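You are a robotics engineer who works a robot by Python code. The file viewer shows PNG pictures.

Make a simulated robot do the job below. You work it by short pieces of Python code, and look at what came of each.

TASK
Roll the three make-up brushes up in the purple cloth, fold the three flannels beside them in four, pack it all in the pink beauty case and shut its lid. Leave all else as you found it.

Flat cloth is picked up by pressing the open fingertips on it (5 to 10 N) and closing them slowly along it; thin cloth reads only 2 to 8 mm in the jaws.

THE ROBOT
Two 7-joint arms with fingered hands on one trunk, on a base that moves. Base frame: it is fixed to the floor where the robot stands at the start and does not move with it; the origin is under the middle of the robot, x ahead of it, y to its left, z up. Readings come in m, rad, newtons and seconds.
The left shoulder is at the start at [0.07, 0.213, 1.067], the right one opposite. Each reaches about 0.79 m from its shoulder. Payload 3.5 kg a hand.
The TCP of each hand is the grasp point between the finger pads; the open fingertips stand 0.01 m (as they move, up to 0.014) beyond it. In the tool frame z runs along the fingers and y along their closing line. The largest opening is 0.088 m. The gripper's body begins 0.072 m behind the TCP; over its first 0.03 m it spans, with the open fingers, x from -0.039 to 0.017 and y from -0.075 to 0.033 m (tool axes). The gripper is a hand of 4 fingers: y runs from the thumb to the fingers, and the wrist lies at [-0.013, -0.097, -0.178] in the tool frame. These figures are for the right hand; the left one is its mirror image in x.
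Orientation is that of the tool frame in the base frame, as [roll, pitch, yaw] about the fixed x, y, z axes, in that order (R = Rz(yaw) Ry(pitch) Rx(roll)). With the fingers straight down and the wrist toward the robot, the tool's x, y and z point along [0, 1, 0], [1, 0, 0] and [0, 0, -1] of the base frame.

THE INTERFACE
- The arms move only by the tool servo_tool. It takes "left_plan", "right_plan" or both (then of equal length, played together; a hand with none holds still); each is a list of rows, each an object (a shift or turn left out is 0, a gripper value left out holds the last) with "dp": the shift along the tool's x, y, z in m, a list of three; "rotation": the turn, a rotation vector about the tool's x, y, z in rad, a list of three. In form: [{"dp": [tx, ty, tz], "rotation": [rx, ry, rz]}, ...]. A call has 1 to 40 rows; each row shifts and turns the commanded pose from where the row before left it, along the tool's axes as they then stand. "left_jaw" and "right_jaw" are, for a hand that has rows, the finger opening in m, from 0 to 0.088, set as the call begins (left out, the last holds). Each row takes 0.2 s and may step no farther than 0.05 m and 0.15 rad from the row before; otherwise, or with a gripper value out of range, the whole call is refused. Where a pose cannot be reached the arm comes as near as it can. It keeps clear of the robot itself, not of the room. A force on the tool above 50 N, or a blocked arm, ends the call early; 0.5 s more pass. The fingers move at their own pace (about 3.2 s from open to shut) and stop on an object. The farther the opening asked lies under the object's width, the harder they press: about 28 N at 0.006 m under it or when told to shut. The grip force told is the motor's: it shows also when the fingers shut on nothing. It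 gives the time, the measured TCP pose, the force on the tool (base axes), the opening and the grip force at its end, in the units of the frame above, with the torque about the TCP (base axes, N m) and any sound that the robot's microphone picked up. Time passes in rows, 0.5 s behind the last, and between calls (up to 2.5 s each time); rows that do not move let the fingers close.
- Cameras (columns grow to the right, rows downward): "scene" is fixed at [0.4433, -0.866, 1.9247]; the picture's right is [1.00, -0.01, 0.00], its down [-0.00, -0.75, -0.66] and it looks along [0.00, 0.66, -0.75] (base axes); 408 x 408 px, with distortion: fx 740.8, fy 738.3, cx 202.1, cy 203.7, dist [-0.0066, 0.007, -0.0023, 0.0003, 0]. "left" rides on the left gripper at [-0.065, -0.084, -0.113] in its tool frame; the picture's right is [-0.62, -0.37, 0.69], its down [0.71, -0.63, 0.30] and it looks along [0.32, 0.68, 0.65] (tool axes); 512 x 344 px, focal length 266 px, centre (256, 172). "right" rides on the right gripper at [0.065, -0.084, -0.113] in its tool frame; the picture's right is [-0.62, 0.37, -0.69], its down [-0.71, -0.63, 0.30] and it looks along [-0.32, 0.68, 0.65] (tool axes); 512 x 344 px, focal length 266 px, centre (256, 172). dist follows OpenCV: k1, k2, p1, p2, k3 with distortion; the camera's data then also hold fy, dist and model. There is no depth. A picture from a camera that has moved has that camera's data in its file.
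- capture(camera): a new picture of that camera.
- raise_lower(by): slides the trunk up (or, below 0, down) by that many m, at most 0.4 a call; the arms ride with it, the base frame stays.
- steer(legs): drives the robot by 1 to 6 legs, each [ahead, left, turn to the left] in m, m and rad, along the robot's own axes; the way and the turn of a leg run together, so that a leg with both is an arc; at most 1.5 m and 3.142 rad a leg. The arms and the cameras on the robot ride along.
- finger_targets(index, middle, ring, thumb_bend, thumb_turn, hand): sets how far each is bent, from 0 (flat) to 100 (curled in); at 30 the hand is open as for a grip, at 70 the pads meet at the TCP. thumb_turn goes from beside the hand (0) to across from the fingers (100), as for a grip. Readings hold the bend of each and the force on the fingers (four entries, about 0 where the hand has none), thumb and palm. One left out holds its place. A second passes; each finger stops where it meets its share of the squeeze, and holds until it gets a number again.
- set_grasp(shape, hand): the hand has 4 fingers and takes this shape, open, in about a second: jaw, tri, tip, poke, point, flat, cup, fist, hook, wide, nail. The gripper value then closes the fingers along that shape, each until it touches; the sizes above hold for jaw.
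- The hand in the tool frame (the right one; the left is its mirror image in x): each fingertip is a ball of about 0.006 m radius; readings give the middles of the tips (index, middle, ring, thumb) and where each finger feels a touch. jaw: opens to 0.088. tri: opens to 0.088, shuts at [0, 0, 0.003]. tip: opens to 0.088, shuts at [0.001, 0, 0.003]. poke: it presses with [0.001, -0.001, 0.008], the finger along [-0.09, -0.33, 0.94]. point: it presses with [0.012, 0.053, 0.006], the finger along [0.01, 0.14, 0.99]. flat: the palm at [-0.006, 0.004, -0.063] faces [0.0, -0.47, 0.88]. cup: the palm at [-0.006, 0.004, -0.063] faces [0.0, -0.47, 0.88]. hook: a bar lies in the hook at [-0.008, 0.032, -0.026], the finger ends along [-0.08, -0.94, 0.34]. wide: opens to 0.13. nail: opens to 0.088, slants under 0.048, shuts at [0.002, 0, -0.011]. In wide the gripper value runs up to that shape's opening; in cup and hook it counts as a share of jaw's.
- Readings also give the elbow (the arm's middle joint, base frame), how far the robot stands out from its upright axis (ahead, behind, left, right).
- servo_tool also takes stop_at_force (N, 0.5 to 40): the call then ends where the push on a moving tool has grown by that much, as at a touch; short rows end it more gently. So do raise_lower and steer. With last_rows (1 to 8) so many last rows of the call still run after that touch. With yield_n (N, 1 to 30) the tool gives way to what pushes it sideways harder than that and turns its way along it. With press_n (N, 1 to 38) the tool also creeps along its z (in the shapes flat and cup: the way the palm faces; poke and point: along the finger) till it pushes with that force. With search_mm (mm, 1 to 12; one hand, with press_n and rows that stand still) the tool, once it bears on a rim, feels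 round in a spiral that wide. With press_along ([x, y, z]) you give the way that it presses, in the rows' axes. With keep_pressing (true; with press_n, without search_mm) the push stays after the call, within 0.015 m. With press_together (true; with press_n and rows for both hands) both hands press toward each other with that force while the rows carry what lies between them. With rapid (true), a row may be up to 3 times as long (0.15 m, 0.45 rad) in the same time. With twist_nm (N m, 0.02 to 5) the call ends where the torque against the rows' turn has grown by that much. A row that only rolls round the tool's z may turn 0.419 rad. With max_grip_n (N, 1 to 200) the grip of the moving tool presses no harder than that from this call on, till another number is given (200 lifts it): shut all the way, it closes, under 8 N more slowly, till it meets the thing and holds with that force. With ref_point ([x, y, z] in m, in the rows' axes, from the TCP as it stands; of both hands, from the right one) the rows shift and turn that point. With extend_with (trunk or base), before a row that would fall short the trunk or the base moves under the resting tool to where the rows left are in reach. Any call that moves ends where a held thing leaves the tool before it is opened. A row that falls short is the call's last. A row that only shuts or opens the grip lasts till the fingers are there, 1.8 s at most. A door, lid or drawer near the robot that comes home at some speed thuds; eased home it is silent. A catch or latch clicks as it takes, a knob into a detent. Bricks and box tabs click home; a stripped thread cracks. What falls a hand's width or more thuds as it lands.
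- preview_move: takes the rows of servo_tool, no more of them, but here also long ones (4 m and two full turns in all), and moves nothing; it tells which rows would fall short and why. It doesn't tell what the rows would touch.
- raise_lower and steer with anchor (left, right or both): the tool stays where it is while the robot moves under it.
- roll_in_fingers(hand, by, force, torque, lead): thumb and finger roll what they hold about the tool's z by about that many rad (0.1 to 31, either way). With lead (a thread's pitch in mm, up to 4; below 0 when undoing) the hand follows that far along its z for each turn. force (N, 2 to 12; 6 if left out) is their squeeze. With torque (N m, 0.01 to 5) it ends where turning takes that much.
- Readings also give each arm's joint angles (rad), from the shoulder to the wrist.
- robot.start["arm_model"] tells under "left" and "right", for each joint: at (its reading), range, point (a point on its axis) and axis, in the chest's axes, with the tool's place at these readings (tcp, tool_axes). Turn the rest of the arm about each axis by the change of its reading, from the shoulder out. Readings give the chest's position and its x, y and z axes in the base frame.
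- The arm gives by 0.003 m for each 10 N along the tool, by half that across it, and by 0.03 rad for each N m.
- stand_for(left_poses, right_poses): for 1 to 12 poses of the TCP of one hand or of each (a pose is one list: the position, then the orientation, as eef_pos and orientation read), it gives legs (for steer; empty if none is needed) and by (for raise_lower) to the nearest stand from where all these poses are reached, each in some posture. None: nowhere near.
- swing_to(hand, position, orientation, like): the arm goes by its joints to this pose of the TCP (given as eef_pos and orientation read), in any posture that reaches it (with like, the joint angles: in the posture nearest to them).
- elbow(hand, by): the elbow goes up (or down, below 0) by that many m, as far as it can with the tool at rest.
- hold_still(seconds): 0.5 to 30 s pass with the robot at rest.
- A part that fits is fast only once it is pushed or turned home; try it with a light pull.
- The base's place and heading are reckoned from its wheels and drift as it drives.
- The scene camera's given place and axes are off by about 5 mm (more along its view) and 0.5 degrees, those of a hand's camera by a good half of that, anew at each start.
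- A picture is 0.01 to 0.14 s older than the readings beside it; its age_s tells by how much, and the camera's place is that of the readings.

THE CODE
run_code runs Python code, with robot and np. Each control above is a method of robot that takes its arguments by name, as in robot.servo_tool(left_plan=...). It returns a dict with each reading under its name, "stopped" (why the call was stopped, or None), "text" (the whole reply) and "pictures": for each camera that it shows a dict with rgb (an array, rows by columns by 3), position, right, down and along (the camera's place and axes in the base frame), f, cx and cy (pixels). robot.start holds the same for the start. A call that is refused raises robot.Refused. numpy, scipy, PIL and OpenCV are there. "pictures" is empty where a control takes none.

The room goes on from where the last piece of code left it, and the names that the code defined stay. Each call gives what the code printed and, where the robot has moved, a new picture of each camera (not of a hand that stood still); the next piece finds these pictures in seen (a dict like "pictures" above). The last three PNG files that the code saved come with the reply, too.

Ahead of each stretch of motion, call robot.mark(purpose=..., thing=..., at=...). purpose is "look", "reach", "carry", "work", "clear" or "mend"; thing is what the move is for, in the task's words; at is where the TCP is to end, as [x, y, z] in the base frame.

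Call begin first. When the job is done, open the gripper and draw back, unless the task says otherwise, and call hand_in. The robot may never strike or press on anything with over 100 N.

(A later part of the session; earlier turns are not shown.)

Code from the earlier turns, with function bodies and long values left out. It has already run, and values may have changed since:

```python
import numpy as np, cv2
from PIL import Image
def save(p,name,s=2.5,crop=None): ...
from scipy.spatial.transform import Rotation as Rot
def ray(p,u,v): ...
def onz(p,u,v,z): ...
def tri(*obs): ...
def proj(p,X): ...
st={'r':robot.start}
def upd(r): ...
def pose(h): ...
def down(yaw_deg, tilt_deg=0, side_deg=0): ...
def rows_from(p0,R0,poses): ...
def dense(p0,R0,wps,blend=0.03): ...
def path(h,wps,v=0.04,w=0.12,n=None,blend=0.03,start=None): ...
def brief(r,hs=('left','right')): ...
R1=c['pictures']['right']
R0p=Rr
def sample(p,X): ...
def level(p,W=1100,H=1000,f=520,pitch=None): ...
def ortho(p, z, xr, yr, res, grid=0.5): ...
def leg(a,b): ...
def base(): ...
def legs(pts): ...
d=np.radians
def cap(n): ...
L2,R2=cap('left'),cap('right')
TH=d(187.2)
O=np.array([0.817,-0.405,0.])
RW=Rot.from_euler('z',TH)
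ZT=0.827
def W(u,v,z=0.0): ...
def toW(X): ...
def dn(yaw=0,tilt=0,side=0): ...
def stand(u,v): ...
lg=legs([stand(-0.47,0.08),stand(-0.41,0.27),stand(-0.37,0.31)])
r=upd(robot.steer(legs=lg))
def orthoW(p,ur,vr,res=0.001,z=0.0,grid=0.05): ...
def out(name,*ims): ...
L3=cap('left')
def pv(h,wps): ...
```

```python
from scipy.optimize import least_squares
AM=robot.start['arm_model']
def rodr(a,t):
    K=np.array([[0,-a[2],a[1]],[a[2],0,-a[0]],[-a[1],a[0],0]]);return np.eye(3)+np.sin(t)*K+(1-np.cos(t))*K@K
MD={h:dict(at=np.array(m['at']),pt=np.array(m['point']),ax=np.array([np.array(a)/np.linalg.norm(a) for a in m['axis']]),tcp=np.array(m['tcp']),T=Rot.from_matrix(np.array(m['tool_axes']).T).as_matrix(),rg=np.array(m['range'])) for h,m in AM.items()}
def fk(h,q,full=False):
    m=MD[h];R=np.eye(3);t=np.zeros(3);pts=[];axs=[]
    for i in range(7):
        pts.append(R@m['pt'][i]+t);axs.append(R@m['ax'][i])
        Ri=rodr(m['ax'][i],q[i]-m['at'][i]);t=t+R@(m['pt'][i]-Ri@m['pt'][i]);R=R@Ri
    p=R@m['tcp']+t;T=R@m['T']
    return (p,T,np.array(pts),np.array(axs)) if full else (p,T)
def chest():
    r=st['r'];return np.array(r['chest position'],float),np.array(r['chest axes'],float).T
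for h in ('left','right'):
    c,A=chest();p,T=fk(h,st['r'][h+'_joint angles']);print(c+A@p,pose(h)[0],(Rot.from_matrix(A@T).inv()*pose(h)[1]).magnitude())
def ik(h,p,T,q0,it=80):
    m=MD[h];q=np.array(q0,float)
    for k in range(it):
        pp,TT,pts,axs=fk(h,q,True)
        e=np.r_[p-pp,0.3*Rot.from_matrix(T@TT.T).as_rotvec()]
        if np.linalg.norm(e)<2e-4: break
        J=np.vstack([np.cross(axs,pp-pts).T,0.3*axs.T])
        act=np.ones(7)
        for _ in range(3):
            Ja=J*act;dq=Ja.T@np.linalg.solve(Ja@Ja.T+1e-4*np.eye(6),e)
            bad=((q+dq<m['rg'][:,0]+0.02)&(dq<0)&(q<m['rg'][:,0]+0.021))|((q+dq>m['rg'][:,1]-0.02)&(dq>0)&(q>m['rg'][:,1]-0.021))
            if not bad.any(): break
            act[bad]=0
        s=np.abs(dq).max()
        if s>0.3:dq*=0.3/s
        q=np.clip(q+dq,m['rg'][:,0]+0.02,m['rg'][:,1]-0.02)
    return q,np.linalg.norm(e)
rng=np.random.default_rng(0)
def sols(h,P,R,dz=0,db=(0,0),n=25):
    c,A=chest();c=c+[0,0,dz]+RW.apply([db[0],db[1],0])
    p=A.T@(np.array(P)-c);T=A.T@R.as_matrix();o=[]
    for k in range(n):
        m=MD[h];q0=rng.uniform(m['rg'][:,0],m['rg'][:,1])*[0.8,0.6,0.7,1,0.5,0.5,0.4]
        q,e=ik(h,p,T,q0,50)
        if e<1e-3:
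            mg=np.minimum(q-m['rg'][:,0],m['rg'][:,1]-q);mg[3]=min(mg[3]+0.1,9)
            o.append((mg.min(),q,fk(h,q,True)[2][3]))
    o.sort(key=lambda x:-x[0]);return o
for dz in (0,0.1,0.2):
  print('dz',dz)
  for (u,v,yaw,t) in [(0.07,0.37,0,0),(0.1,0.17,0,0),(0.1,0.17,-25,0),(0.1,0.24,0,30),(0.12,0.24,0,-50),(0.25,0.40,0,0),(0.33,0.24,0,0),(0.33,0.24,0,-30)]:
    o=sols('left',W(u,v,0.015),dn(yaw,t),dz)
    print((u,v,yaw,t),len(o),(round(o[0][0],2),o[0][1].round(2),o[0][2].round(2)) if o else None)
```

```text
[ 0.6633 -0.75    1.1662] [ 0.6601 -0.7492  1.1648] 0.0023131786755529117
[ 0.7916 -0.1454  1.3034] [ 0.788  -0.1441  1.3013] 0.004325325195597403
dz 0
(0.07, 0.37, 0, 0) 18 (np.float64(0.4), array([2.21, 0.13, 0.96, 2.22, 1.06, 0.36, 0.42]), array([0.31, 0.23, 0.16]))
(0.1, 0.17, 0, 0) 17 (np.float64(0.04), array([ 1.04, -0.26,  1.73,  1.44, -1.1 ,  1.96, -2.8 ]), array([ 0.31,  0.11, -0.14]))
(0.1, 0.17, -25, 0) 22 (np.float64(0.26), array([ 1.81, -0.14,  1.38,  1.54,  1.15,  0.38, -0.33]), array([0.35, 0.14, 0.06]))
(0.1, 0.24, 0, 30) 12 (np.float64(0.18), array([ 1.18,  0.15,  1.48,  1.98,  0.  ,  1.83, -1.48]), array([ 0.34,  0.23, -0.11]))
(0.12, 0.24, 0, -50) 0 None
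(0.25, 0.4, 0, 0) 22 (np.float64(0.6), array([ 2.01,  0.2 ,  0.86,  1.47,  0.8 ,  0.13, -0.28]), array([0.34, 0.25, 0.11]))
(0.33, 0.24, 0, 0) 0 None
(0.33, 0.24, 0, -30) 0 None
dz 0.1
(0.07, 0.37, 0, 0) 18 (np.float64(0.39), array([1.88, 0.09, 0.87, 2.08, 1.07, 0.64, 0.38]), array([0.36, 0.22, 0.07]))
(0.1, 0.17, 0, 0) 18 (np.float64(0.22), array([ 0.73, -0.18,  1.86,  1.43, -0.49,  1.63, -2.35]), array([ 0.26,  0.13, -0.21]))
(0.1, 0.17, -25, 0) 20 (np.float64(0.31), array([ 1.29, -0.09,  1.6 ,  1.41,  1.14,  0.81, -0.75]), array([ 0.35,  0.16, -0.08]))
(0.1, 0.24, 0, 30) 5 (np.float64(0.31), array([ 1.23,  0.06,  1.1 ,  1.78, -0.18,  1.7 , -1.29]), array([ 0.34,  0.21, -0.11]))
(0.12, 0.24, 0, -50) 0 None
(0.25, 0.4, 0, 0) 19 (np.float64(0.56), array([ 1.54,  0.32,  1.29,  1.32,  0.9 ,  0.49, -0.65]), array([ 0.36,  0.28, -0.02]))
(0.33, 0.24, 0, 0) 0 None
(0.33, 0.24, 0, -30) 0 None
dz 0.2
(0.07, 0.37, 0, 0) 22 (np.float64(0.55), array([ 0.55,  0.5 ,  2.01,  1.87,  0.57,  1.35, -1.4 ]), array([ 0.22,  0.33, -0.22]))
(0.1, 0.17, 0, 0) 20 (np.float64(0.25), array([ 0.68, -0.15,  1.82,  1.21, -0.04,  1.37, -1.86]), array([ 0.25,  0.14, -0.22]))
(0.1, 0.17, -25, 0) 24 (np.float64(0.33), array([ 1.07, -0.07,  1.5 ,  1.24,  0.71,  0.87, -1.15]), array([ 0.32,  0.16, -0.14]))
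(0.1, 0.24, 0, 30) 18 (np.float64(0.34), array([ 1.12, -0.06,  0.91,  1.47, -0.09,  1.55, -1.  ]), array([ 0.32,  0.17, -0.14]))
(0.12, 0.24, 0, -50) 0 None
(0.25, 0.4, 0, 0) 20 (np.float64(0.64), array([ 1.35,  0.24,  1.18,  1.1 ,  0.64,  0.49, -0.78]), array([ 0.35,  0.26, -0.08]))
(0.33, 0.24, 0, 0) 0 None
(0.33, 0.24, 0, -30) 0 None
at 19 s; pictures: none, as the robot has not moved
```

```python
def best(h,fw,lat,yaw,t,dz,z=0.015,side=0,n=5,seeds=None):
    p=np.array([fw,lat,ZT+z-1.067-dz]);T=down(yaw,t,side).as_matrix();m=MD[h];b=-1;bq=None
    sg=1 if h=='left' else -1
    for q0 in [[1.4,0.2,1.2,1.3,0.7,0.5,-0.7],[2.1,0.1,0.9,1.6,0.9,0,0],[0.7,0.1,1.5,1.4,0,1.4,-1.5],[1.2,0.8,1.4,1.3,0.3,0.4,-0.7]]:
        q0=np.array(q0)*[1,1,sg,1,sg,1,sg]
        q,e=ik(h,p,T,q0,40)
        if e<1e-3:
            mg=np.minimum(q-m['rg'][:,0],m['rg'][:,1]-q).min()
            if mg>b:b,bq=mg,q
    return b,bq
for dz in (0.0,0.1,0.2):
  for yaw,t in [(0,0),(-40,0),(-80,0),(0,25),(0,-25)]:
    print('dz',dz,'yaw',yaw,'tilt',t)
    for fw in (0.72,0.67,0.62,0.56,0.48,0.40,0.34):
        print('  ',fw,' '.join('%4s'%(('%.1f'%b) if b>=0 else '.') for b in [best('left',fw,lat,yaw,t,dz)[0] for lat in (0.45,0.3,0.2,0.1,0,-0.1,-0.2)]))
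```

```text
dz 0.0 yaw 0 tilt 0
   0.72    .  0.7  0.6  0.3    .    .    .
   0.67  0.7  0.9  0.7  0.5  0.3    .    .
   0.62  0.9  0.9  0.8  0.6  0.3  0.1    .
   0.56  0.7  0.7  0.7  0.7  0.4  0.2    .
   0.48  0.5  0.4  0.3  0.4  0.4  0.1    .
   0.4  0.4  0.1  0.0  0.1  0.3  0.0  0.0
   0.34  0.3    .    .    .  0.2    .    .
dz 0.0 yaw -40 tilt 0
   0.72    .    .  0.2  0.3    .    .    .
   0.67    .  0.8  0.8  0.7  0.4  0.0    .
   0.62  0.6  0.9  0.9  0.8  0.6  0.3    .
   0.56  0.9  0.8  0.8  0.8  0.7  0.4  0.0
   0.48  0.5  0.6  0.5  0.5  0.6  0.5  0.2
   0.4  0.4  0.3  0.2  0.2  0.3  0.3  0.2
   0.34  0.4  0.1    .    .  0.1  0.3  0.1
dz 0.0 yaw -80 tilt 0
   0.72    .    .    .    .    .    .    .
   0.67    .    .    .    .    .    .    .
   0.62    .  0.6  0.8  0.7  0.5  0.1    .
   0.56    .  0.9  0.9  0.9  0.7  0.4    .
   0.48  0.7  0.7  0.8  0.7  0.8  0.6  0.2
   0.4  0.4  0.5  0.4  0.4  0.5  0.6  0.3
   0.34  0.0  0.3  0.2  0.1  0.2  0.5  0.3
dz 0.0 yaw 0 tilt 25
   0.72  0.8  1.2  1.0  0.8  0.5  0.1    .
   0.67  1.2  1.0  0.9  0.9  0.6  0.3    .
   0.62  1.0  0.7  0.7  0.7  0.6  0.4    .
   0.56  0.8  0.5  0.4  0.5  0.5  0.4  0.1
   0.48  0.5  0.2  0.1  0.2  0.3  0.2  0.1
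   0.4  0.3    .    .    .  0.0    .  0.1
   0.34  0.2    .    .    .    .    .    .
dz 0.0 yaw 0 tilt -25
   0.72    .    .    .    .    .    .    .
   0.67    .    .  0.2    .    .    .    .
   0.62    .  0.7  0.6  0.3  0.0    .    .
   0.56  0.7  0.7  0.6  0.5  0.2    .    .
   0.48  0.6  0.6  0.6  0.5  0.4  0.1    .
   0.4  0.3  0.4  0.4  0.4  0.4  0.2    .
   0.34    .  0.2  0.1  0.2  0.4  0.2    .
dz 0.1 yaw 0 tilt 0
   0.72    .  0.4  0.5  0.2    .    .    .
   0.67  0.5  0.9  0.8  0.6  0.3    .    .
   0.62  1.0  1.0  0.8  0.6  0.5  0.1    .
   0.56  1.0  0.8  0.8  0.6  0.4  0.3    .
   0.48  0.8  0.5  0.5  0.5  0.3  0.3  0.0
   0.4  0.6  0.2  0.2  0.2  0.2  0.2  0.1
   0.34  0.4  0.0    .  0.1  0.1  0.1  0.1
dz 0.1 yaw -40 tilt 0
   0.72    .    .    .    .    .    .    .
   0.67    .  0.6  0.8  0.7  0.4    .    .
   0.62    .  1.0  1.0  0.8  0.6  0.2    .
   0.56  1.0  1.1  0.9  0.9  0.7  0.4  0.0
   0.48  0.9  0.7  0.6  0.6  0.7  0.5  0.2
   0.4  0.8  0.4  0.3  0.3  0.4  0.5  0.2
   0.34  0.7  0.3  0.1  0.1  0.2  0.4  0.2
dz 0.1 yaw -80 tilt 0
   0.72    .    .    .    .    .    .    .
   0.67    .    .    .    .    .    .    .
   0.62    .    .  0.7  0.6  0.4    .    .
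   0.56    .  1.0  1.0  0.9  0.6  0.3    .
   0.48  0.9  1.0  0.9  0.8  0.8  0.5  0.2
   0.4  0.6  0.7  0.5  0.5  0.6  0.6  0.3
   0.34  0.2  0.5  0.3  0.3  0.4  0.6  0.3
dz 0.1 yaw 0 tilt 25
   0.72  0.4  1.0  0.9  0.7  0.4    .    .
   0.67  1.0  1.2  1.1  0.9  0.6  0.2    .
   0.62  1.2  0.9  0.9  0.9  0.7  0.3    .
   0.56  1.0  0.7  0.6  0.7  0.7  0.4  0.0
   0.48  0.7  0.4  0.4  0.4  0.4  0.4  0.1
   0.4  0.5  0.2  0.1  0.2  0.2  0.2  0.1
   0.34  0.4  0.1    .  0.1    .    .  0.1
dz 0.1 yaw 0 tilt -25
   0.72    .    .    .    .    .    .    .
   0.67    .    .    .    .    .    .    .
   0.62    .  0.7  0.5  0.3  0.0    .    .
   0.56  0.8  0.8  0.7  0.5  0.2    .    .
   0.48  0.8  0.8  0.7  0.6  0.4  0.1    .
   0.4  0.7  0.5  0.4  0.5  0.4  0.1    .
   0.34  0.3  0.3  0.2  0.3  0.4  0.1    .
dz 0.2 yaw 0 tilt 0
   0.72    .    .    .    .    .    .    .
   0.67    .  0.7  0.7  0.5    .    .    .
   0.62  0.6  1.1  0.9  0.7  0.4    .    .
   0.56  1.1  1.1  1.0  0.8  0.5  0.2    .
   0.48  1.0  0.7  0.7  0.7  0.5  0.4    .
   0.4  0.8  0.5  0.4  0.5  0.5  0.5  0.1
   0.34  0.6  0.3  0.3  0.3  0.4  0.4  0.1
dz 0.2 yaw -40 tilt 0
   0.72    .    .    .    .    .    .    .
   0.67    .    .    .  0.2    .    .    .
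   0.62    .  0.7  0.9  0.7  0.5    .    .
   0.56  0.5  1.2  1.1  0.9  0.6  0.4    .
   0.48  1.1  0.9  0.8  0.8  0.8  0.5  0.2
   0.4  1.0  0.7  0.5  0.5  0.6  0.6  0.3
   0.34  0.9  0.5  0.4  0.3  0.5  0.6  0.3
dz 0.2 yaw -80 tilt 0
   0.72    .    .    .    .    .    .    .
   0.67    .    .    .    .    .    .    .
   0.62    .    .    .    .    .    .    .
   0.56    .  0.6  0.9  0.7  0.5  0.1    .
   0.48  0.5  1.1  1.0  1.0  0.7  0.5  0.0
   0.4  0.8  0.9  0.8  0.7  0.8  0.6  0.3
   0.34  0.6  0.7  0.6  0.5  0.6  0.7  0.3
dz 0.2 yaw 0 tilt 25
   0.72    .  0.5  0.6  0.4    .    .    .
   0.67  0.3  1.0  0.9  0.7  0.4    .    .
   0.62  0.9  1.2  1.0  0.8  0.5  0.2    .
   0.56  1.0  1.0  0.9  0.9  0.6  0.3    .
   0.48  0.9  0.7  0.6  0.6  0.6  0.3    .
   0.4  0.6  0.4  0.4  0.4  0.3  0.3    .
   0.34  0.5  0.2  0.2  0.2  0.1  0.2    .
dz 0.2 yaw 0 tilt -25
   0.72    .    .    .    .    .    .    .
   0.67    .    .    .    .    .    .    .
   0.62    .  0.2  0.3  0.2    .    .    .
   0.56  0.4  0.8  0.6  0.5  0.1    .    .
   0.48  1.1  1.0  0.8  0.6  0.3  0.1    .
   0.4  1.0  0.7  0.6  0.6  0.3  0.2    .
   0.34  0.8  0.5  0.5  0.5  0.3  0.3    .
at 19 s; pictures: none, as the robot has not moved
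```

```python
print('cam',toW(L2['position']))
for n,(u,v) in dict(legtop=(1230/3,803/3),foot=(1412/3,832/3),foot2=(1440/3,828/3),whitefront=(900/3,775/3),whitefront2=(1090/3,765/3),wf3=(1090/3,702/3),handle=(848/3,722/3)).items():
    print(n,[toW(onz(L2,u,v,z))[:2] for z in (0,0.2,0.5,0.77)])
save(L2,'a.png',6,(230,200,512,300))
for dz in (0.1,0.2):
  for t in (35,0,-40,-55,-65):
    print(dz,t,[[round(float(best('left',fw,lat,0,t,dz,0.02,side)[0]),1) for fw in (0.40,0.45,0.5,0.55)] for lat,side in ((0.06,0),(0.06,-15),(0.06,15),(0.14,0))])
```

```text
cam [-0.1387 -0.1817  0.45  ]
legtop [array([-0.0383,  0.1654]), array([-0.054,  0.111]), array([-0.0776,  0.0295]), array([-0.0988, -0.0439])]
foot [array([-0.0802, -0.0266]), array([-0.0894, -0.0509]), array([-0.1031, -0.0873]), array([-0.1155, -0.1201])]
foot2 [array([-0.0765, -0.0544]), array([-0.0862, -0.0743]), array([-0.1008, -0.1042]), array([-0.114 , -0.1311])]
whitefront [array([0.0362, 0.7099]), array([0.0088, 0.5703]), array([-0.0323,  0.3608]), array([-0.0692,  0.1723])]
whitefront2 [array([0.0264, 0.3522]), array([0.0006, 0.2686]), array([-0.0382,  0.1432]), array([-0.0731,  0.0303])]
wf3 [array([0.1219, 0.337 ]), array([0.0811, 0.2558]), array([0.0199, 0.1339]), array([-0.0352,  0.0243])]
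handle [array([0.1458, 0.8283]), array([0.1013, 0.6701]), array([0.0344, 0.4328]), array([-0.0257,  0.2193])]
0.1 35 [[0.1, 0.3, 0.4, 0.6], [0.2, 0.3, 0.3, 0.7], [-1.0, 0.1, 0.2, 0.4], [0.1, 0.3, 0.4, 0.6]]
0.1 0 [[0.3, 0.5, 0.5, 0.5], [0.3, 0.4, 0.6, 0.7], [0.2, 0.2, 0.3, 0.3], [0.2, 0.4, 0.6, 0.7]]
0.1 -40 [[0.6, 0.5, 0.4, 0.2], [0.7, 0.7, 0.6, 0.4], [0.3, 0.3, 0.2, -1.0], [0.6, 0.6, 0.6, 0.4]]
0.1 -55 [[0.5, 0.3, 0.1, -1.0], [0.6, 0.6, 0.4, 0.2], [0.2, 0.1, 0.0, -1.0], [0.5, 0.5, 0.3, 0.2]]
0.1 -65 [[0.4, 0.2, 0.2, -1.0], [0.6, 0.4, 0.2, -1.0], [0.1, 0.0, -1.0, -1.0], [0.5, 0.4, 0.2, -1.0]]
0.2 35 [[0.2, 0.3, 0.5, 0.6], [0.2, 0.3, 0.4, 0.6], [0.0, 0.2, 0.3, 0.5], [0.2, 0.3, 0.5, 0.7]]
0.2 0 [[0.5, 0.5, 0.6, 0.7], [0.5, 0.6, 0.8, 0.9], [0.3, 0.4, 0.5, 0.5], [0.4, 0.6, 0.8, 0.9]]
0.2 -40 [[0.5, 0.4, 0.3, 0.1], [0.7, 0.6, 0.5, 0.3], [0.3, 0.2, 0.1, -1.0], [0.7, 0.6, 0.5, 0.3]]
0.2 -55 [[0.4, 0.2, 0.1, -1.0], [0.6, 0.5, 0.2, -1.0], [0.2, 0.0, -1.0, -1.0], [0.6, 0.4, 0.3, -1.0]]
0.2 -65 [[0.2, 0.1, -1.0, -1.0], [0.5, 0.3, -1.0, -1.0], [0.0, -1.0, -1.0, -1.0], [0.4, 0.3, -1.0, -1.0]]
at 19 s; pictures: a.png
```

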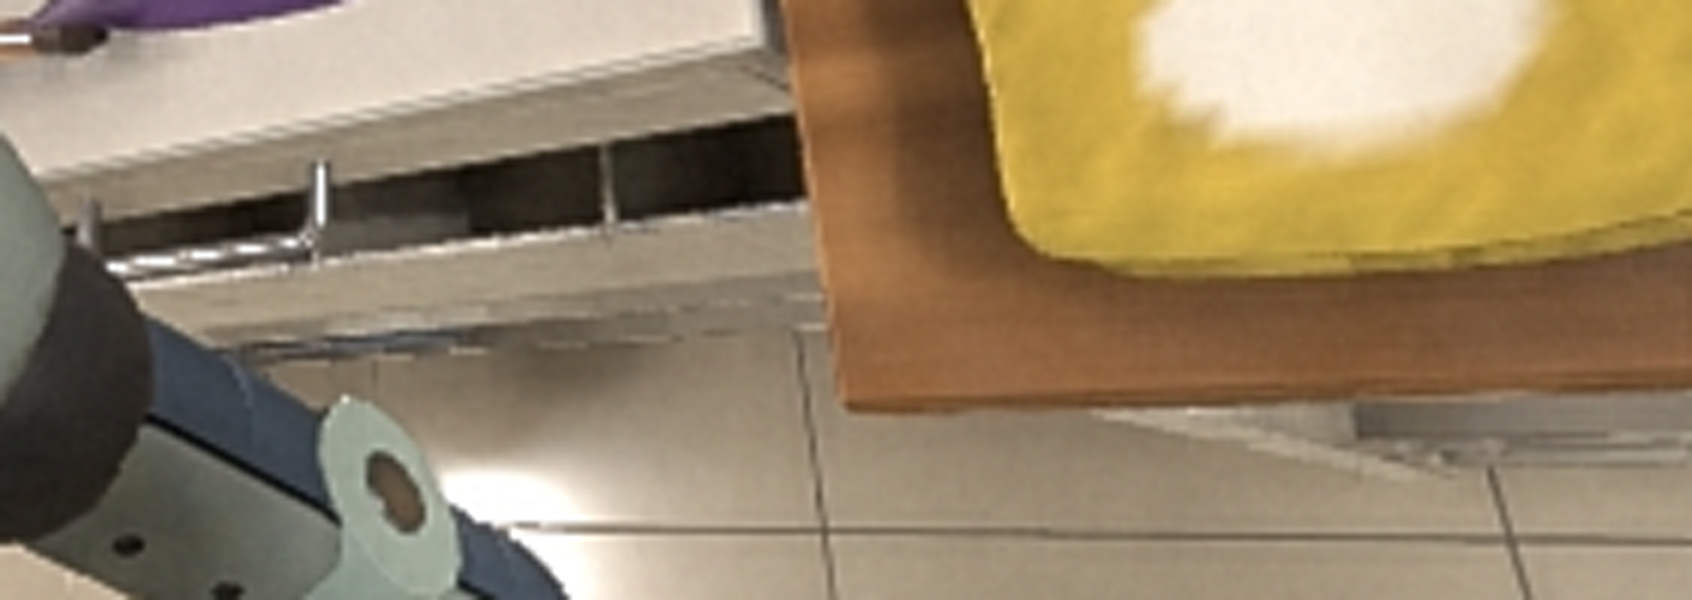

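```python
robot.mark(purpose='reach',thing='black make-up brush',at=W(0.06,0.375,0.12).tolist())
r=upd(robot.steer(legs=legs([stand(-0.39,0.19)])))
r=upd(robot.raise_lower(by=0.12));brief(r);print(toW(np.r_[base()[:2],0]),np.degrees(base()[2]))
def both(wl,wr,v=0.04,w=0.12,blend=0.03):
    n=max(len(path('left',wl,v,w,blend=blend)),len(path('right',wr,v,w,blend=blend)))
    return dict(left_plan=path('left',wl,v,w,n=n,blend=blend),right_plan=path('right',wr,v,w,n=n,blend=blend))
pl=both([(W(0.05,0.375,0.14),dn(-6))],[(W(0.03,-0.05,0.36),dn(10)),(W(0.03,0.02,0.22),dn(25))])
print(len(pl['left_plan']),robot.preview_move(**pl)['text'])
```

```text
t 23.2 stopped: None base [1.227, -0.546, -3.017] trunk [-0.75, 0.09]
  left [0.6694, -0.6224, 1.2839] [-3.141, 0.0, -1.447] F [0.1, 0.2, -0.4] gap 0.0875 grip 0.1 ff [0.1, 0.0, 0.1, 0.0, 0.0, 0.0] q [2.688, -0.168, 0.689, 1.089, 0.848, -0.827, -0.213]
  right [0.7961, -0.0174, 1.4199] [3.14, 0.002, -2.32] F [0.0, 0.2, -0.3] gap 0.0877 grip 0.0 ff [0.1, 0.0, 0.0, 0.0, 0.1, 0.0] q [2.951, 0.314, -1.112, 0.737, -0.845, -1.323, 0.642]
[-0.3891  0.1913 -0.827 ] -172.86136679096936
16 right hand would fall short: row 8, 9, 10, 11, 12, 13, 14, 15, 16 (row 8: the arm would meet the robot's body; short by 0.033 m and 0.087 rad; another posture of the arm reaches the last pose; with extend_with the robot looks for a place from which the rows are in reach)
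left fingertips at the last pose, as now bent (base frame): [[0.767, -0.781, 0.966], [0.766, -0.795, 0.966], [0.766, -0.809, 0.969], [0.866, -0.783, 0.967]]
right fingertips at the last pose, as now bent (base frame): [[0.751, -0.459, 1.046], [0.743, -0.447, 1.045], [0.735, -0.435, 1.048], [0.832, -0.402, 1.047]]
at 23 s; pictures: scene, right, left
```

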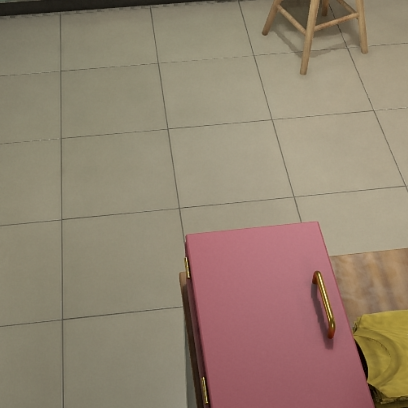

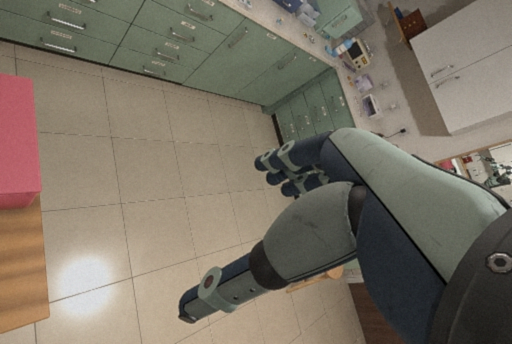

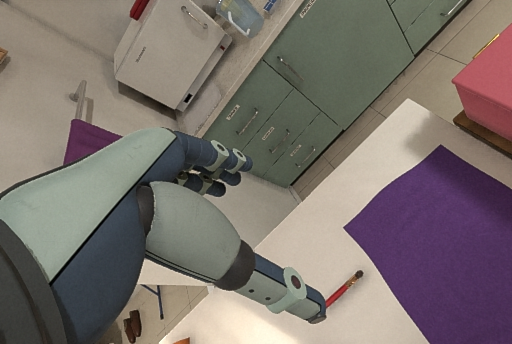

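```python
def eul(R): return R.as_euler('xyz').tolist()
def like(h,P,R):
    o=sols(h,P,R,n=30); return o[0]
for h,Pt,R in (('right',W(0.04,0.03,0.22),dn(25)),('left',W(0.05,0.375,0.13),dn(-6))):
    o=sols(h,Pt,R,n=30)
    for k in o[:5]: print(h,round(k[0],2),k[1].round(2),k[2].round(2))
```

```text
right 0.27 [ 2.16  0.98  1.32  2.34  1.13  0.13 -0.62] [ 0.23 -0.44  0.1 ]
right 0.16 [ 2.81  0.5   0.32  2.36  0.31  0.07 -0.52] [ 0.18 -0.35  0.24]
right 0.14 [ 1.87  0.99  1.68  2.33  1.33  0.15 -0.63] [ 0.24 -0.44  0.06]
right 0.12 [-0.53  2.35 -2.44  2.35  0.71  0.09 -0.57] [ 0.2  -0.41  0.18]
right 0.11 [ 2.85  0.35  0.18  2.36  0.11  0.06 -0.5 ] [ 0.17 -0.31  0.26]
left 0.27 [ 2.23  0.76  0.8   2.34  0.89  0.49 -0.27] [0.26 0.4  0.12]
left 0.27 [ 2.26  0.74  0.74  2.35  0.84  0.48 -0.27] [0.26 0.4  0.13]
left 0.26 [ 2.41  0.56  0.49  2.35  0.6   0.46 -0.23] [0.26 0.36 0.18]
left 0.26 [ 2.46  0.46  0.38  2.35  0.48  0.46 -0.21] [0.26 0.34 0.19]
left 0.26 [ 2.48  0.43  0.35  2.35  0.44  0.46 -0.2 ] [0.26 0.33 0.2 ]
at 23 s; pictures: none, as the robot has not moved
```

```python
def iknear(h,P,R,q0):
    c,A=chest();q,e=ik(h,A.T@(np.array(P)-c),A.T@R.as_matrix(),q0,100);m=MD[h]
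    return q,e,np.minimum(q-m['rg'][:,0],m['rg'][:,1]-q).min()
Pl,Rl=W(0.05,0.375,0.10),dn(-6);Pr,Rr_=W(0.10,0.01,0.20),dn(55)
ql=iknear('left',Pl,Rl,[1.6,0.7,1.2,2.1,1.0,0.6,-0.4]);qr=iknear('right',Pr,Rr_,[1.8,0.7,-1.1,1.9,-0.7,0.1,0.0]);print(ql,qr)
robot.mark(purpose='reach',thing='black make-up brush',at=Pl.tolist())
r=upd(robot.swing_to(hand='left',position=Pl.tolist(),orientation=eul(Rl),like=ql[0].tolist()));brief(r,['left'])
robot.mark(purpose='reach',thing='purple cloth',at=Pr.tolist())
r=upd(robot.swing_to(hand='right',position=Pr.tolist(),orientation=eul(Rr_),like=qr[0].tolist()));brief(r,['right'])
L4,R4=cap('left'),cap('right')
out('b.png',orthoW(L4,(-0.02,0.42),(0.0,0.6),0.0007,0.006),orthoW(R4,(-0.02,0.42),(0.0,0.6),0.0007,0.006))
save(R4,'a.png',3)
```

```text
(array([ 1.7944,  0.9107,  1.2261,  2.3052,  1.1299,  0.6201, -0.3813]), np.float64(2.751117464532223e-06), np.float64(0.20802239218050467)) (array([ 2.3248, -0.2867, -0.7586,  1.8538, -1.3231, -0.0781, -0.7035]), np.float64(8.44329643901508e-05), np.float64(0.11476113414399591))
t 26.3 stopped: None base [1.227, -0.546, -3.017] trunk [-0.75, 0.09]
  left [0.8145, -0.783, 0.9276] [3.142, 0.002, -1.548] F [-0.1, -0.2, -0.2] gap 0.0875 grip 0.1 ff [0.1, 0.0, 0.0, 0.0, 0.0, 0.0] q [1.847, 0.899, 1.162, 2.316, 1.096, 0.616, -0.365]
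t 29.4 stopped: None base [1.227, -0.546, -3.017] trunk [-0.75, 0.09]
  right [0.7191, -0.4268, 1.0276] [-3.14, -0.002, -0.489] F [-0.1, 0.1, 0.1] gap 0.0877 grip 0.1 ff [0.0, 0.0, 0.1, 0.0, 0.0, 0.1] q [2.384, -0.237, -0.681, 1.883, -1.236, -0.12, -0.735]
at 29 s; pictures: scene, right, left, b.png, a.png
```

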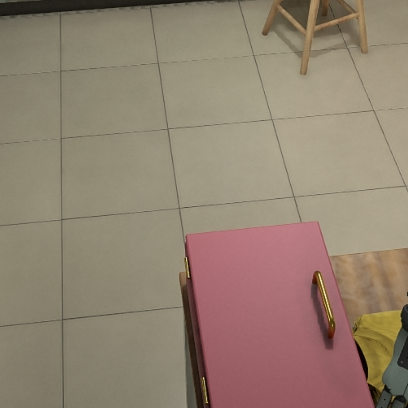

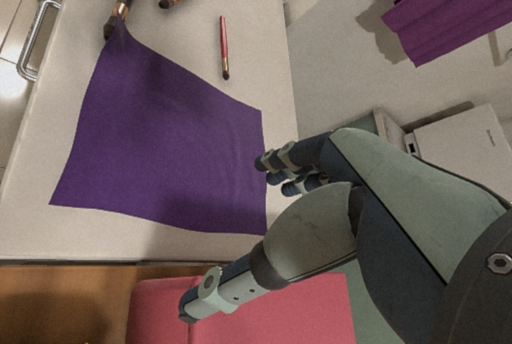

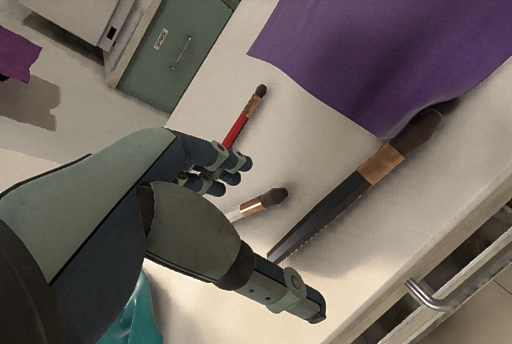

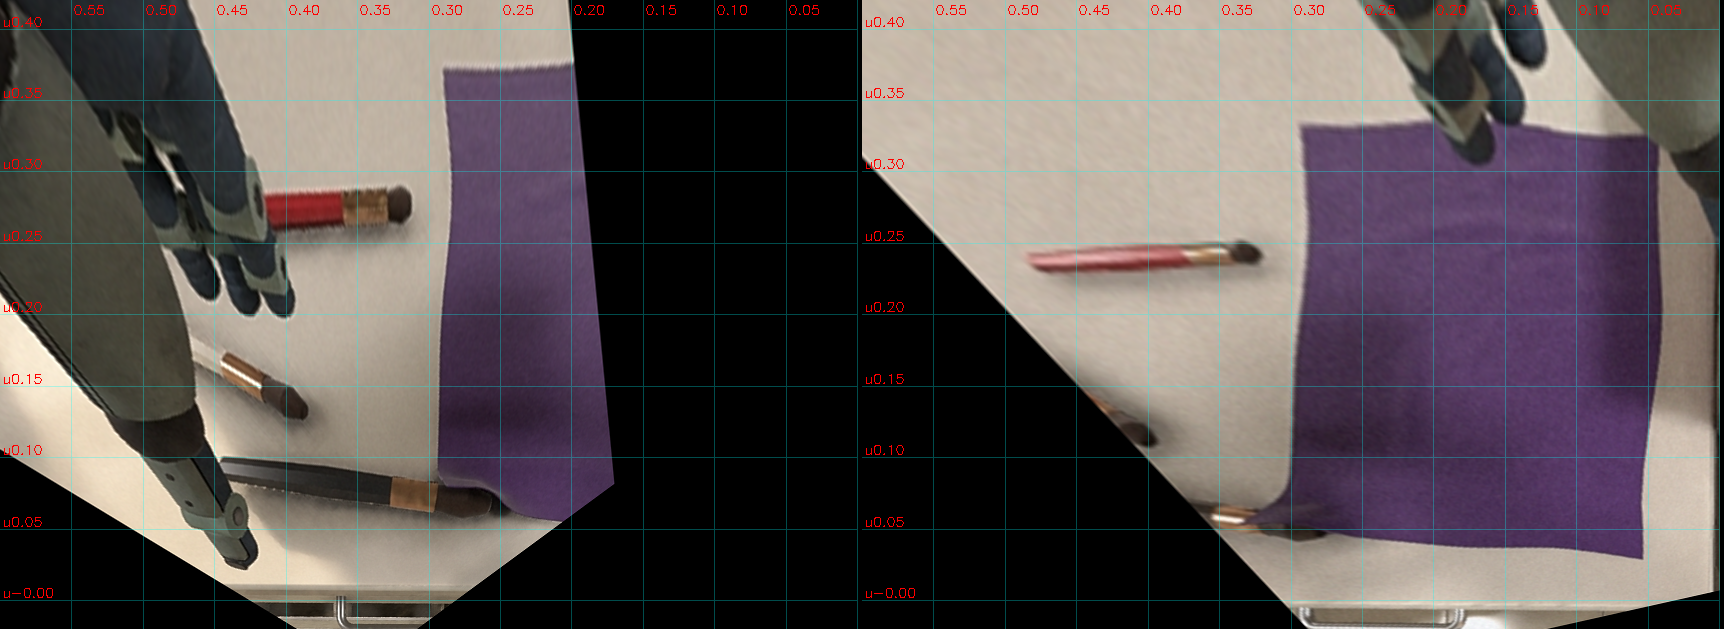

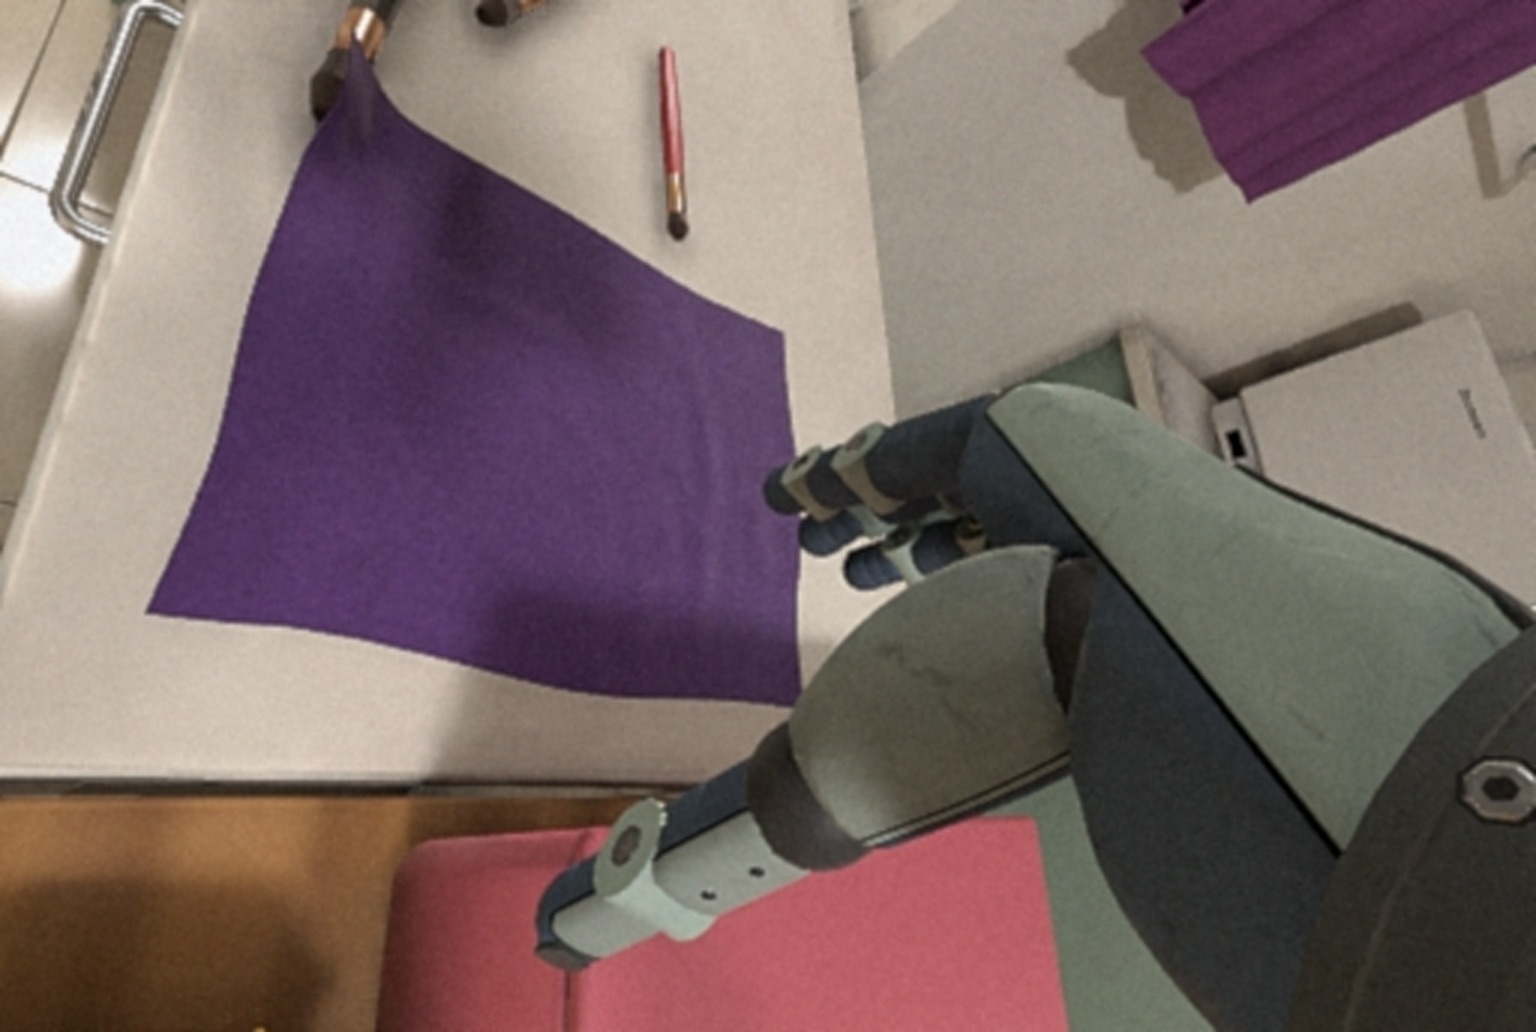

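```python
save(L4,'a.png',3)
def tw(*o):
    X,e=tri(*o);return toW(X),e
print('corner',tw((L4,246,53.5),(R4,783/3,332/3)))
print('red tip',tw((L4,263.5,86),(R4,680/3,238/3)))
print('red ferrule',tw((L4,248,112),(R4,676/3,175/3)))
print('white tip',tw((L4,287,191),(R4,480/3,18/3)))
print('cloth tip',tw((L4,386,140),(R4,355/3,38/3)))
print('LL corner',tw((L4,246,53.5),(L3,372,180.5)),'red tip',tw((L4,263.5,86),(L3,402,232)))
L3b=seen.get('left');print(toW(L4['position']),toW(R4['position']))
```

```text
corner (array([0.3302, 0.2894, 0.0184]), [0.0077, 0.0077])
red tip (array([0.24  , 0.3125, 0.0228]), [0.0066, 0.0066])
red ferrule (array([0.2298, 0.3484, 0.0293]), [0.0042, 0.0042])
white tip (array([0.1085, 0.3766, 0.025 ]), [0.0051, 0.0051])
cloth tip (array([0.0545, 0.2961, 0.0421]), [0.0065, 0.0065])
LL corner (array([0.3376, 0.2907, 0.0226]), [0.001, 0.001]) red tip (array([0.2454, 0.3133, 0.0263]), [0.0013, 0.0013])
[-0.04    0.3203  0.2128] [-0.0016 -0.022   0.3144]
at 29 s; pictures: a.png
```

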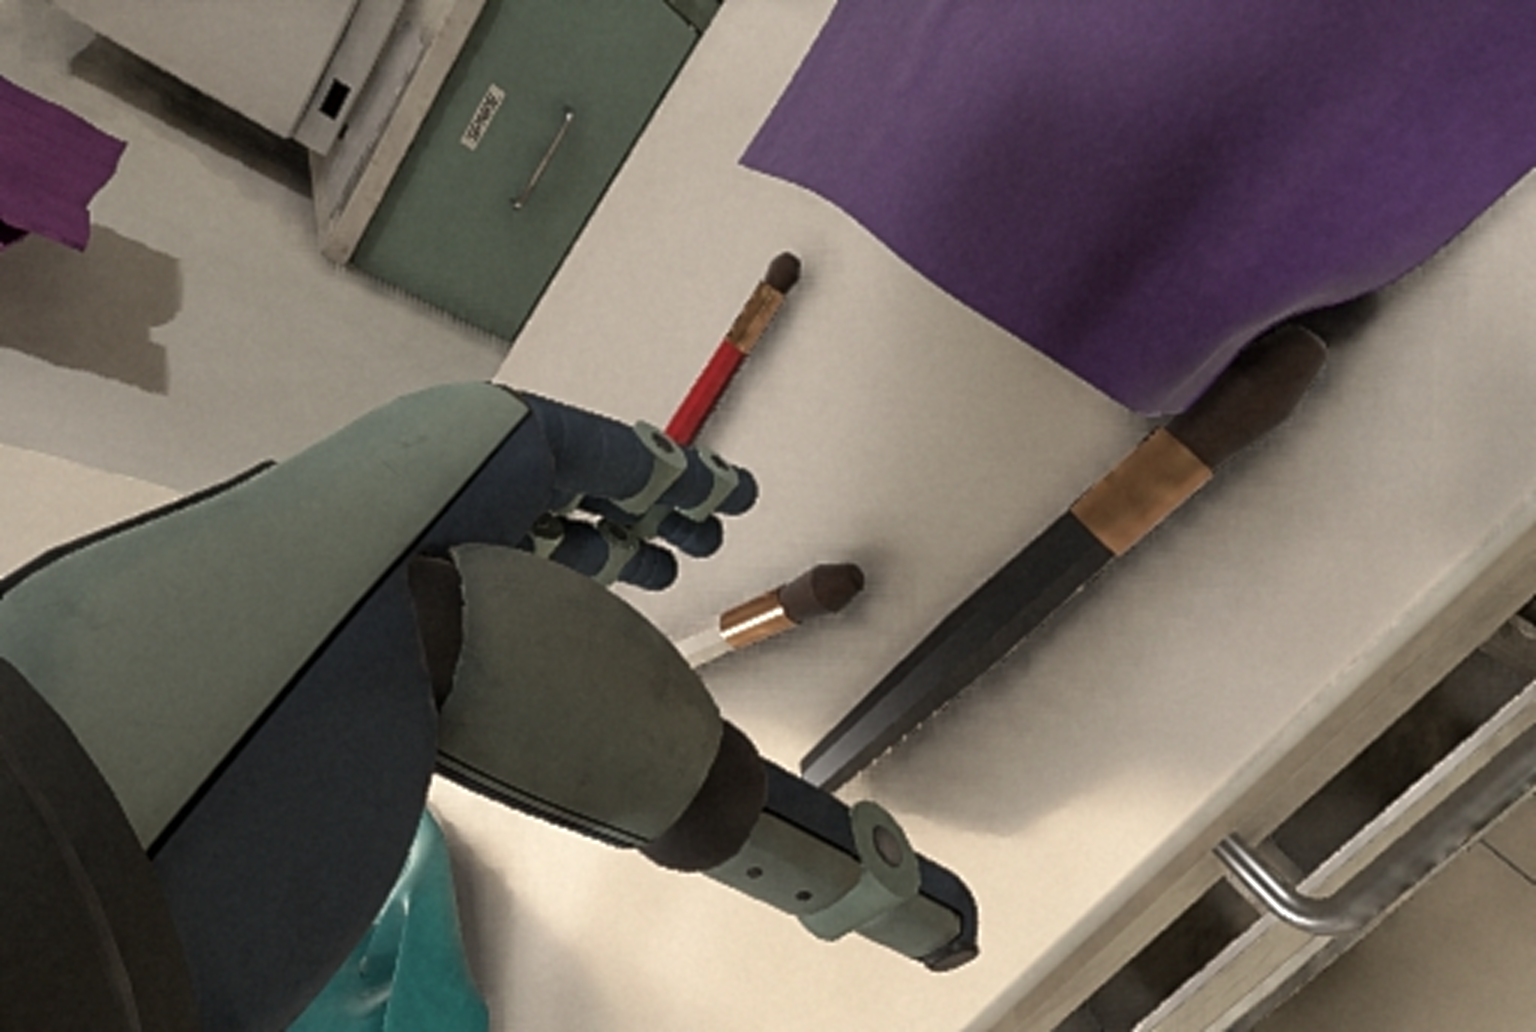

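```python
ZT=0.847
def pw(p,u,v,z=0.0): return toW(onz(p,u,v,ZT+z))
a,b,c_=pw(L4,1315/3,338/3,0.008),pw(L4,820/3,778/3,0.006),pw(L4,1143/3,490/3,0.008)
print(a,b,c_,np.linalg.norm(a-b))
dirv=(b-a)[:2]/np.linalg.norm((b-a)[:2]);yaw=np.degrees(np.arctan2(dirv[1],dirv[0]))-90;print(yaw)
g=(a+b)/2;print(g)
for i,tip in enumerate(st['r']['left_fingertips']):
    p0,R0=pose('left');print(proj(L4,p0+R0.apply(tip))*3)
def go(h,wps,jaw=None,v=0.04,w=0.12,n=None,blend=0.03,hold=0,quiet=False,**kw):
    rows=path(h,wps,v,w,n,blend)+[{'dp':[0,0,0]}]*hold
    a={h+'_plan':rows}
    if jaw is not None:a[h+'_jaw']=jaw
    r=upd(robot.servo_tool(**a,**kw))
    if not quiet: show(r,[h])
    return r
def show(r,hs=('left','right')):
    print('t',r.get('t'),'stopped:',r.get('stopped'),*[(k,r[k]) for k in r if 'sound' in k or 'heard' in k])
    for h in hs:
        print(' ',h,toW(r[h+'_eef_pos']),'F',RW.inv().apply(r[h+'_force']).round(1),'gap',r[h+'_finger_gap'],'grip',r[h+'_gripper_force'],'ff',r.get(h+'_finger forces'),'q',np.round(r[h+'_joint angles'],2))
def tipsW(h):
    p0,R0=pose(h);return toW(p0+R0.apply(np.array(st['r'][h+'_fingertips'])))
robot.mark(purpose='reach',thing='black make-up brush',at=W(g[0],g[1],0.012).tolist())
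r=go('left',[(W(g[0],g[1]+0.003,0.035),dn(yaw))],jaw=0.04,n=7)
print(tipsW('left'),r['left_fingertips'])
L5=cap('left');save(L5,'b.png',3)
```

```text
[0.0544 0.2641 0.008 ] [0.0776 0.4292 0.006 ] [0.0609 0.311  0.008 ] 0.16667780730615175
-7.971527810981854
[0.066  0.3467 0.007 ]
[741.5364 487.9002]
[704.7357 529.6832]
[662.4115 567.2571]
[944.2485 914.8808]
t 31.4 stopped: None
  left [0.0655 0.3496 0.0346] F [-0.1  0.1 -0.5] gap 0.04 grip 0.0 ff [0.0, 0.1, 0.1, 0.0, 0.0, 0.0] q [ 1.72  0.79  1.12  2.19  0.95  0.71 -0.48]
[[0.0916 0.3405 0.0315]
 [0.093  0.3538 0.0318]
 [0.094  0.3684 0.0347]
 [0.0393 0.353  0.0325]] [[-0.0053, 0.0271, 0.0031], [0.008, 0.0266, 0.0028], [0.0226, 0.0255, 0.0], [-0.0004, -0.0265, 0.0021]]
at 31 s; pictures: scene, left, b.png
```

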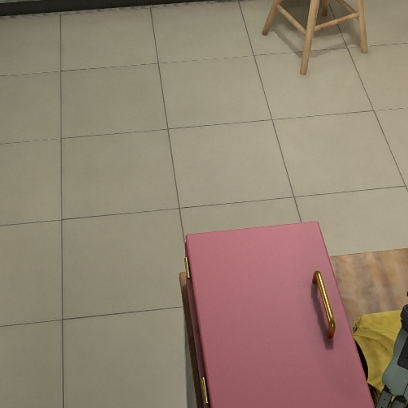

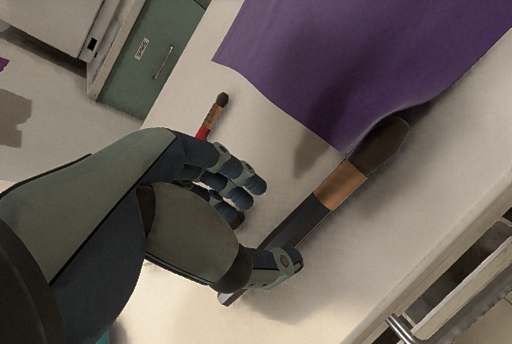

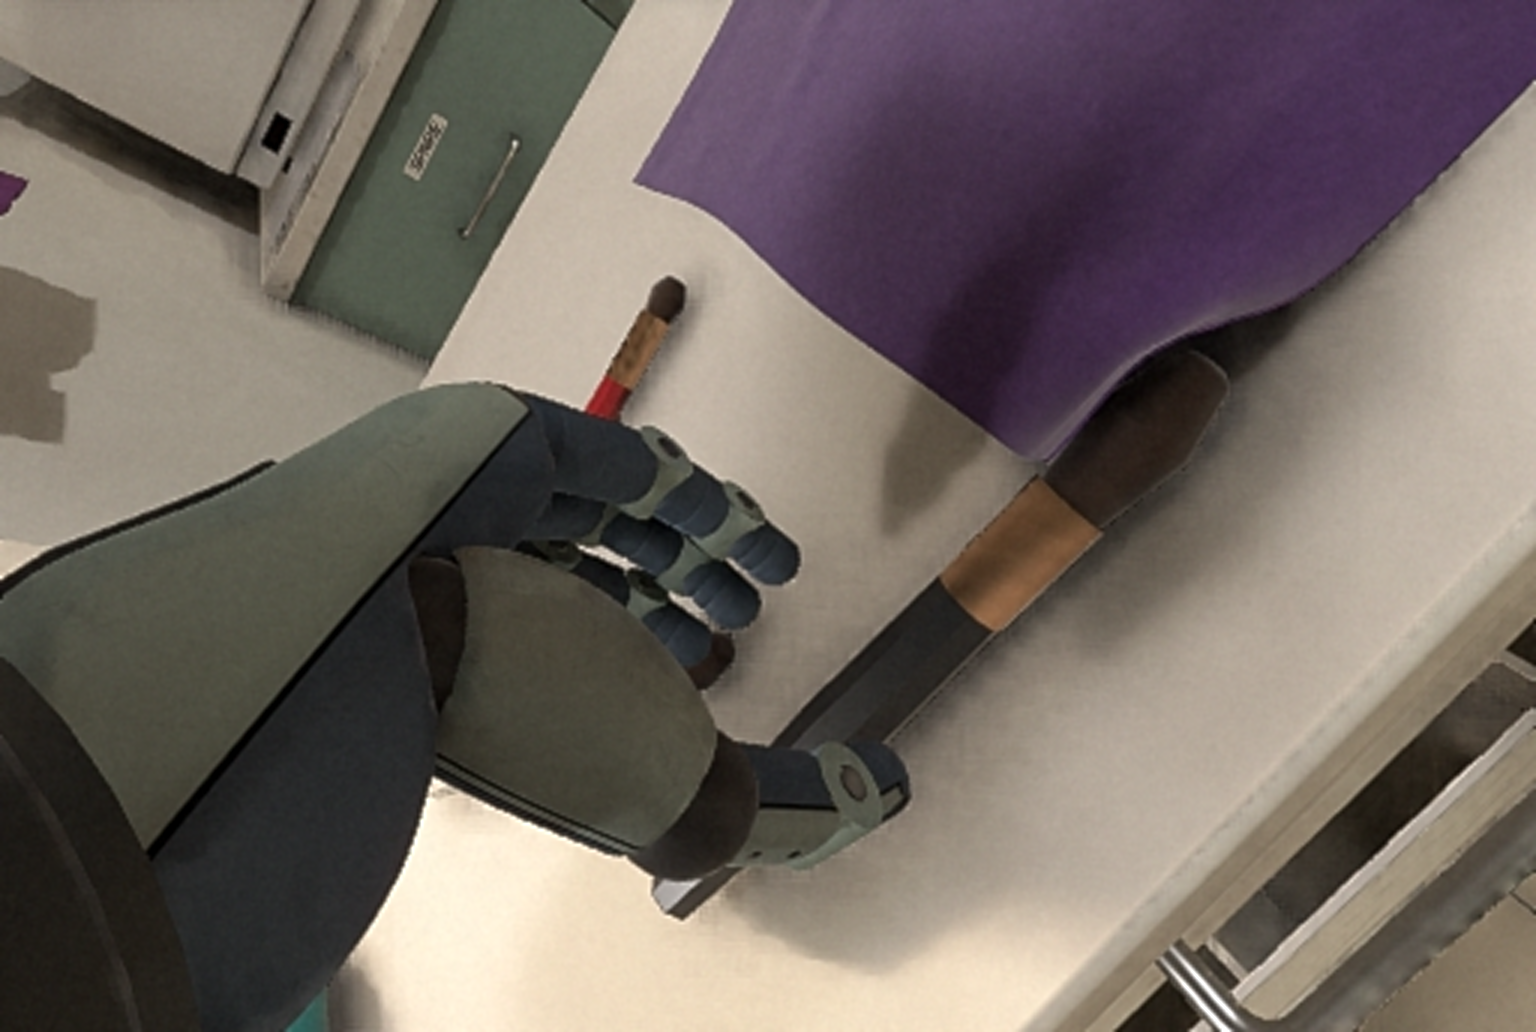

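```python
print(tw((L4,1143/3,490/3),(L5,1020/3,555/3)),tw((L4,1213/3,472/3),(L5,1103/3,535/3)),tw((L4,1118/3,555/3),(L5,995/3,631/3)),tw((L4,739/3,162/3),(L5,635/3,182/3)))
print(pw(L5,1020/3,555/3,0.008),pw(L5,675/3,895/3,0.006))
r=go('left',[(W(g[0]+0.001,g[1]+0.001,-0.008),dn(yaw))],n=9,stop_at_force=3)
print(r['text'][:300]);print(tipsW('left'))
```

```text
(array([0.0622, 0.311 , 0.0048]), [0.0004, 0.0004]) (array([ 0.0548,  0.2983, -0.0013]), [0.0007, 0.0007]) (array([0.0584, 0.3268, 0.    ]), [0.0002, 0.0002]) (array([ 0.3539,  0.2909, -0.0065]), [0.0003, 0.0003])
[0.0598 0.3108 0.008 ] [0.0769 0.4288 0.006 ]
t 33.6 stopped: stopped in row 8 (left hand): the force on the tool changed by as much as was asked; the commanded pose now lies on the row's line, as far along as the tool got
  left [0.0671 0.3484 0.0051] F [ 0.2  0.1 -0.3] gap 0.0402 grip 0.0 ff [0.1, 0.1, 0.0, 0.0, 0.1, 0.0] q [ 1.64  0.78  1.08  2.13  0.82  0.76 -0.58]
t: 33.6
left_eef_pos: [0.7941, -0.7591, 0.8521]
left_orientation: [3.141, -0.002, -1.588]
left_force: [-0.2, -0.1, -0.3]
left_ft_torque: [0.02, -0.01, 0.0]
left_finger_gap: 0.0402
left_gripper_force: 0.0
left_shape: jaw
left_bend: [52.0, 52.0, 52.0, 51.0, 100.0]
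left_finger forces: [0.1, 0.1, 0.0, 0
[[0.091  0.3396 0.0023]
 [0.0946 0.3526 0.0023]
 [0.0956 0.3672 0.0052]
 [0.0408 0.3518 0.003 ]]
at 34 s; pictures: scene, left
```

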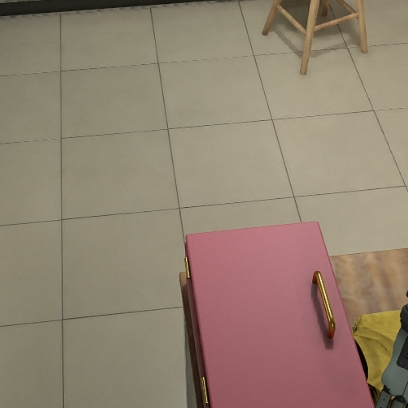

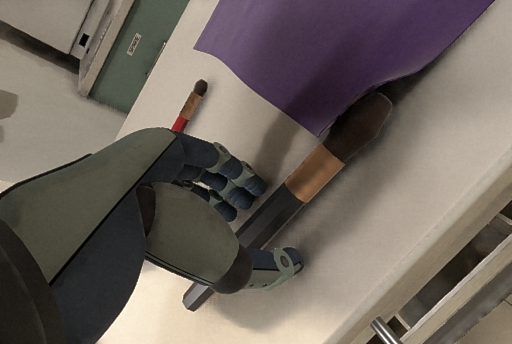

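```python
ZT=0.843
def still(h,n,jaw=None,**kw):
    a={h+'_plan':[{'dp':[0,0,0]}]*n}
    if jaw is not None:a[h+'_jaw']=jaw
    r=upd(robot.servo_tool(**a,**kw));show(r,[h]);return r
r=still('left',1,0.0,max_grip_n=10)
print(r['left_fingertips'])
if r['left_finger_gap']>0.006:
    robot.mark(purpose='carry',thing='black make-up brush',at=W(0.12,0.168,0.013).tolist())
    r=go('left',[(W(0.062,0.385,0.022),dn(yaw)),(W(0.07,0.37,0.075),dn(yaw)),(W(0.118,0.19,0.07),dn(-3)),(W(0.12,0.168,0.035),dn(-3))],v=0.03,blend=0.02)
L6,R6=cap('left'),cap('right')
out('b.png',orthoW(L6,(-0.02,0.42),(0.0,0.6),0.0007,0.002),orthoW(R6,(-0.02,0.42),(0.0,0.6),0.0007,0.002))
```

```text
t 35.6 stopped: None
  left [0.067  0.3486 0.0091] F [0.  0.2 0.3] gap 0.0146 grip 10.1 ff [5.5, 3.6, 1.6, 0.0, 10.6, 0.1] q [ 1.64  0.78  1.08  2.13  0.83  0.76 -0.58]
[[-0.0046, 0.0119, 0.0026], [0.0091, 0.0112, 0.0033], [0.0228, 0.0104, 0.0003], [-0.001, -0.0159, 0.0021]]
t 38.5 stopped: None
  left [0.1211 0.1665 0.0352] F [-0.1  0.  -0.4] gap 0.0122 grip 10.2 ff [4.8, 3.6, 1.6, 0.0, 10.0, 0.0] q [ 1.69  0.05  1.18  1.62  1.14  0.55 -0.06]
at 38 s; pictures: scene, left, b.png
```

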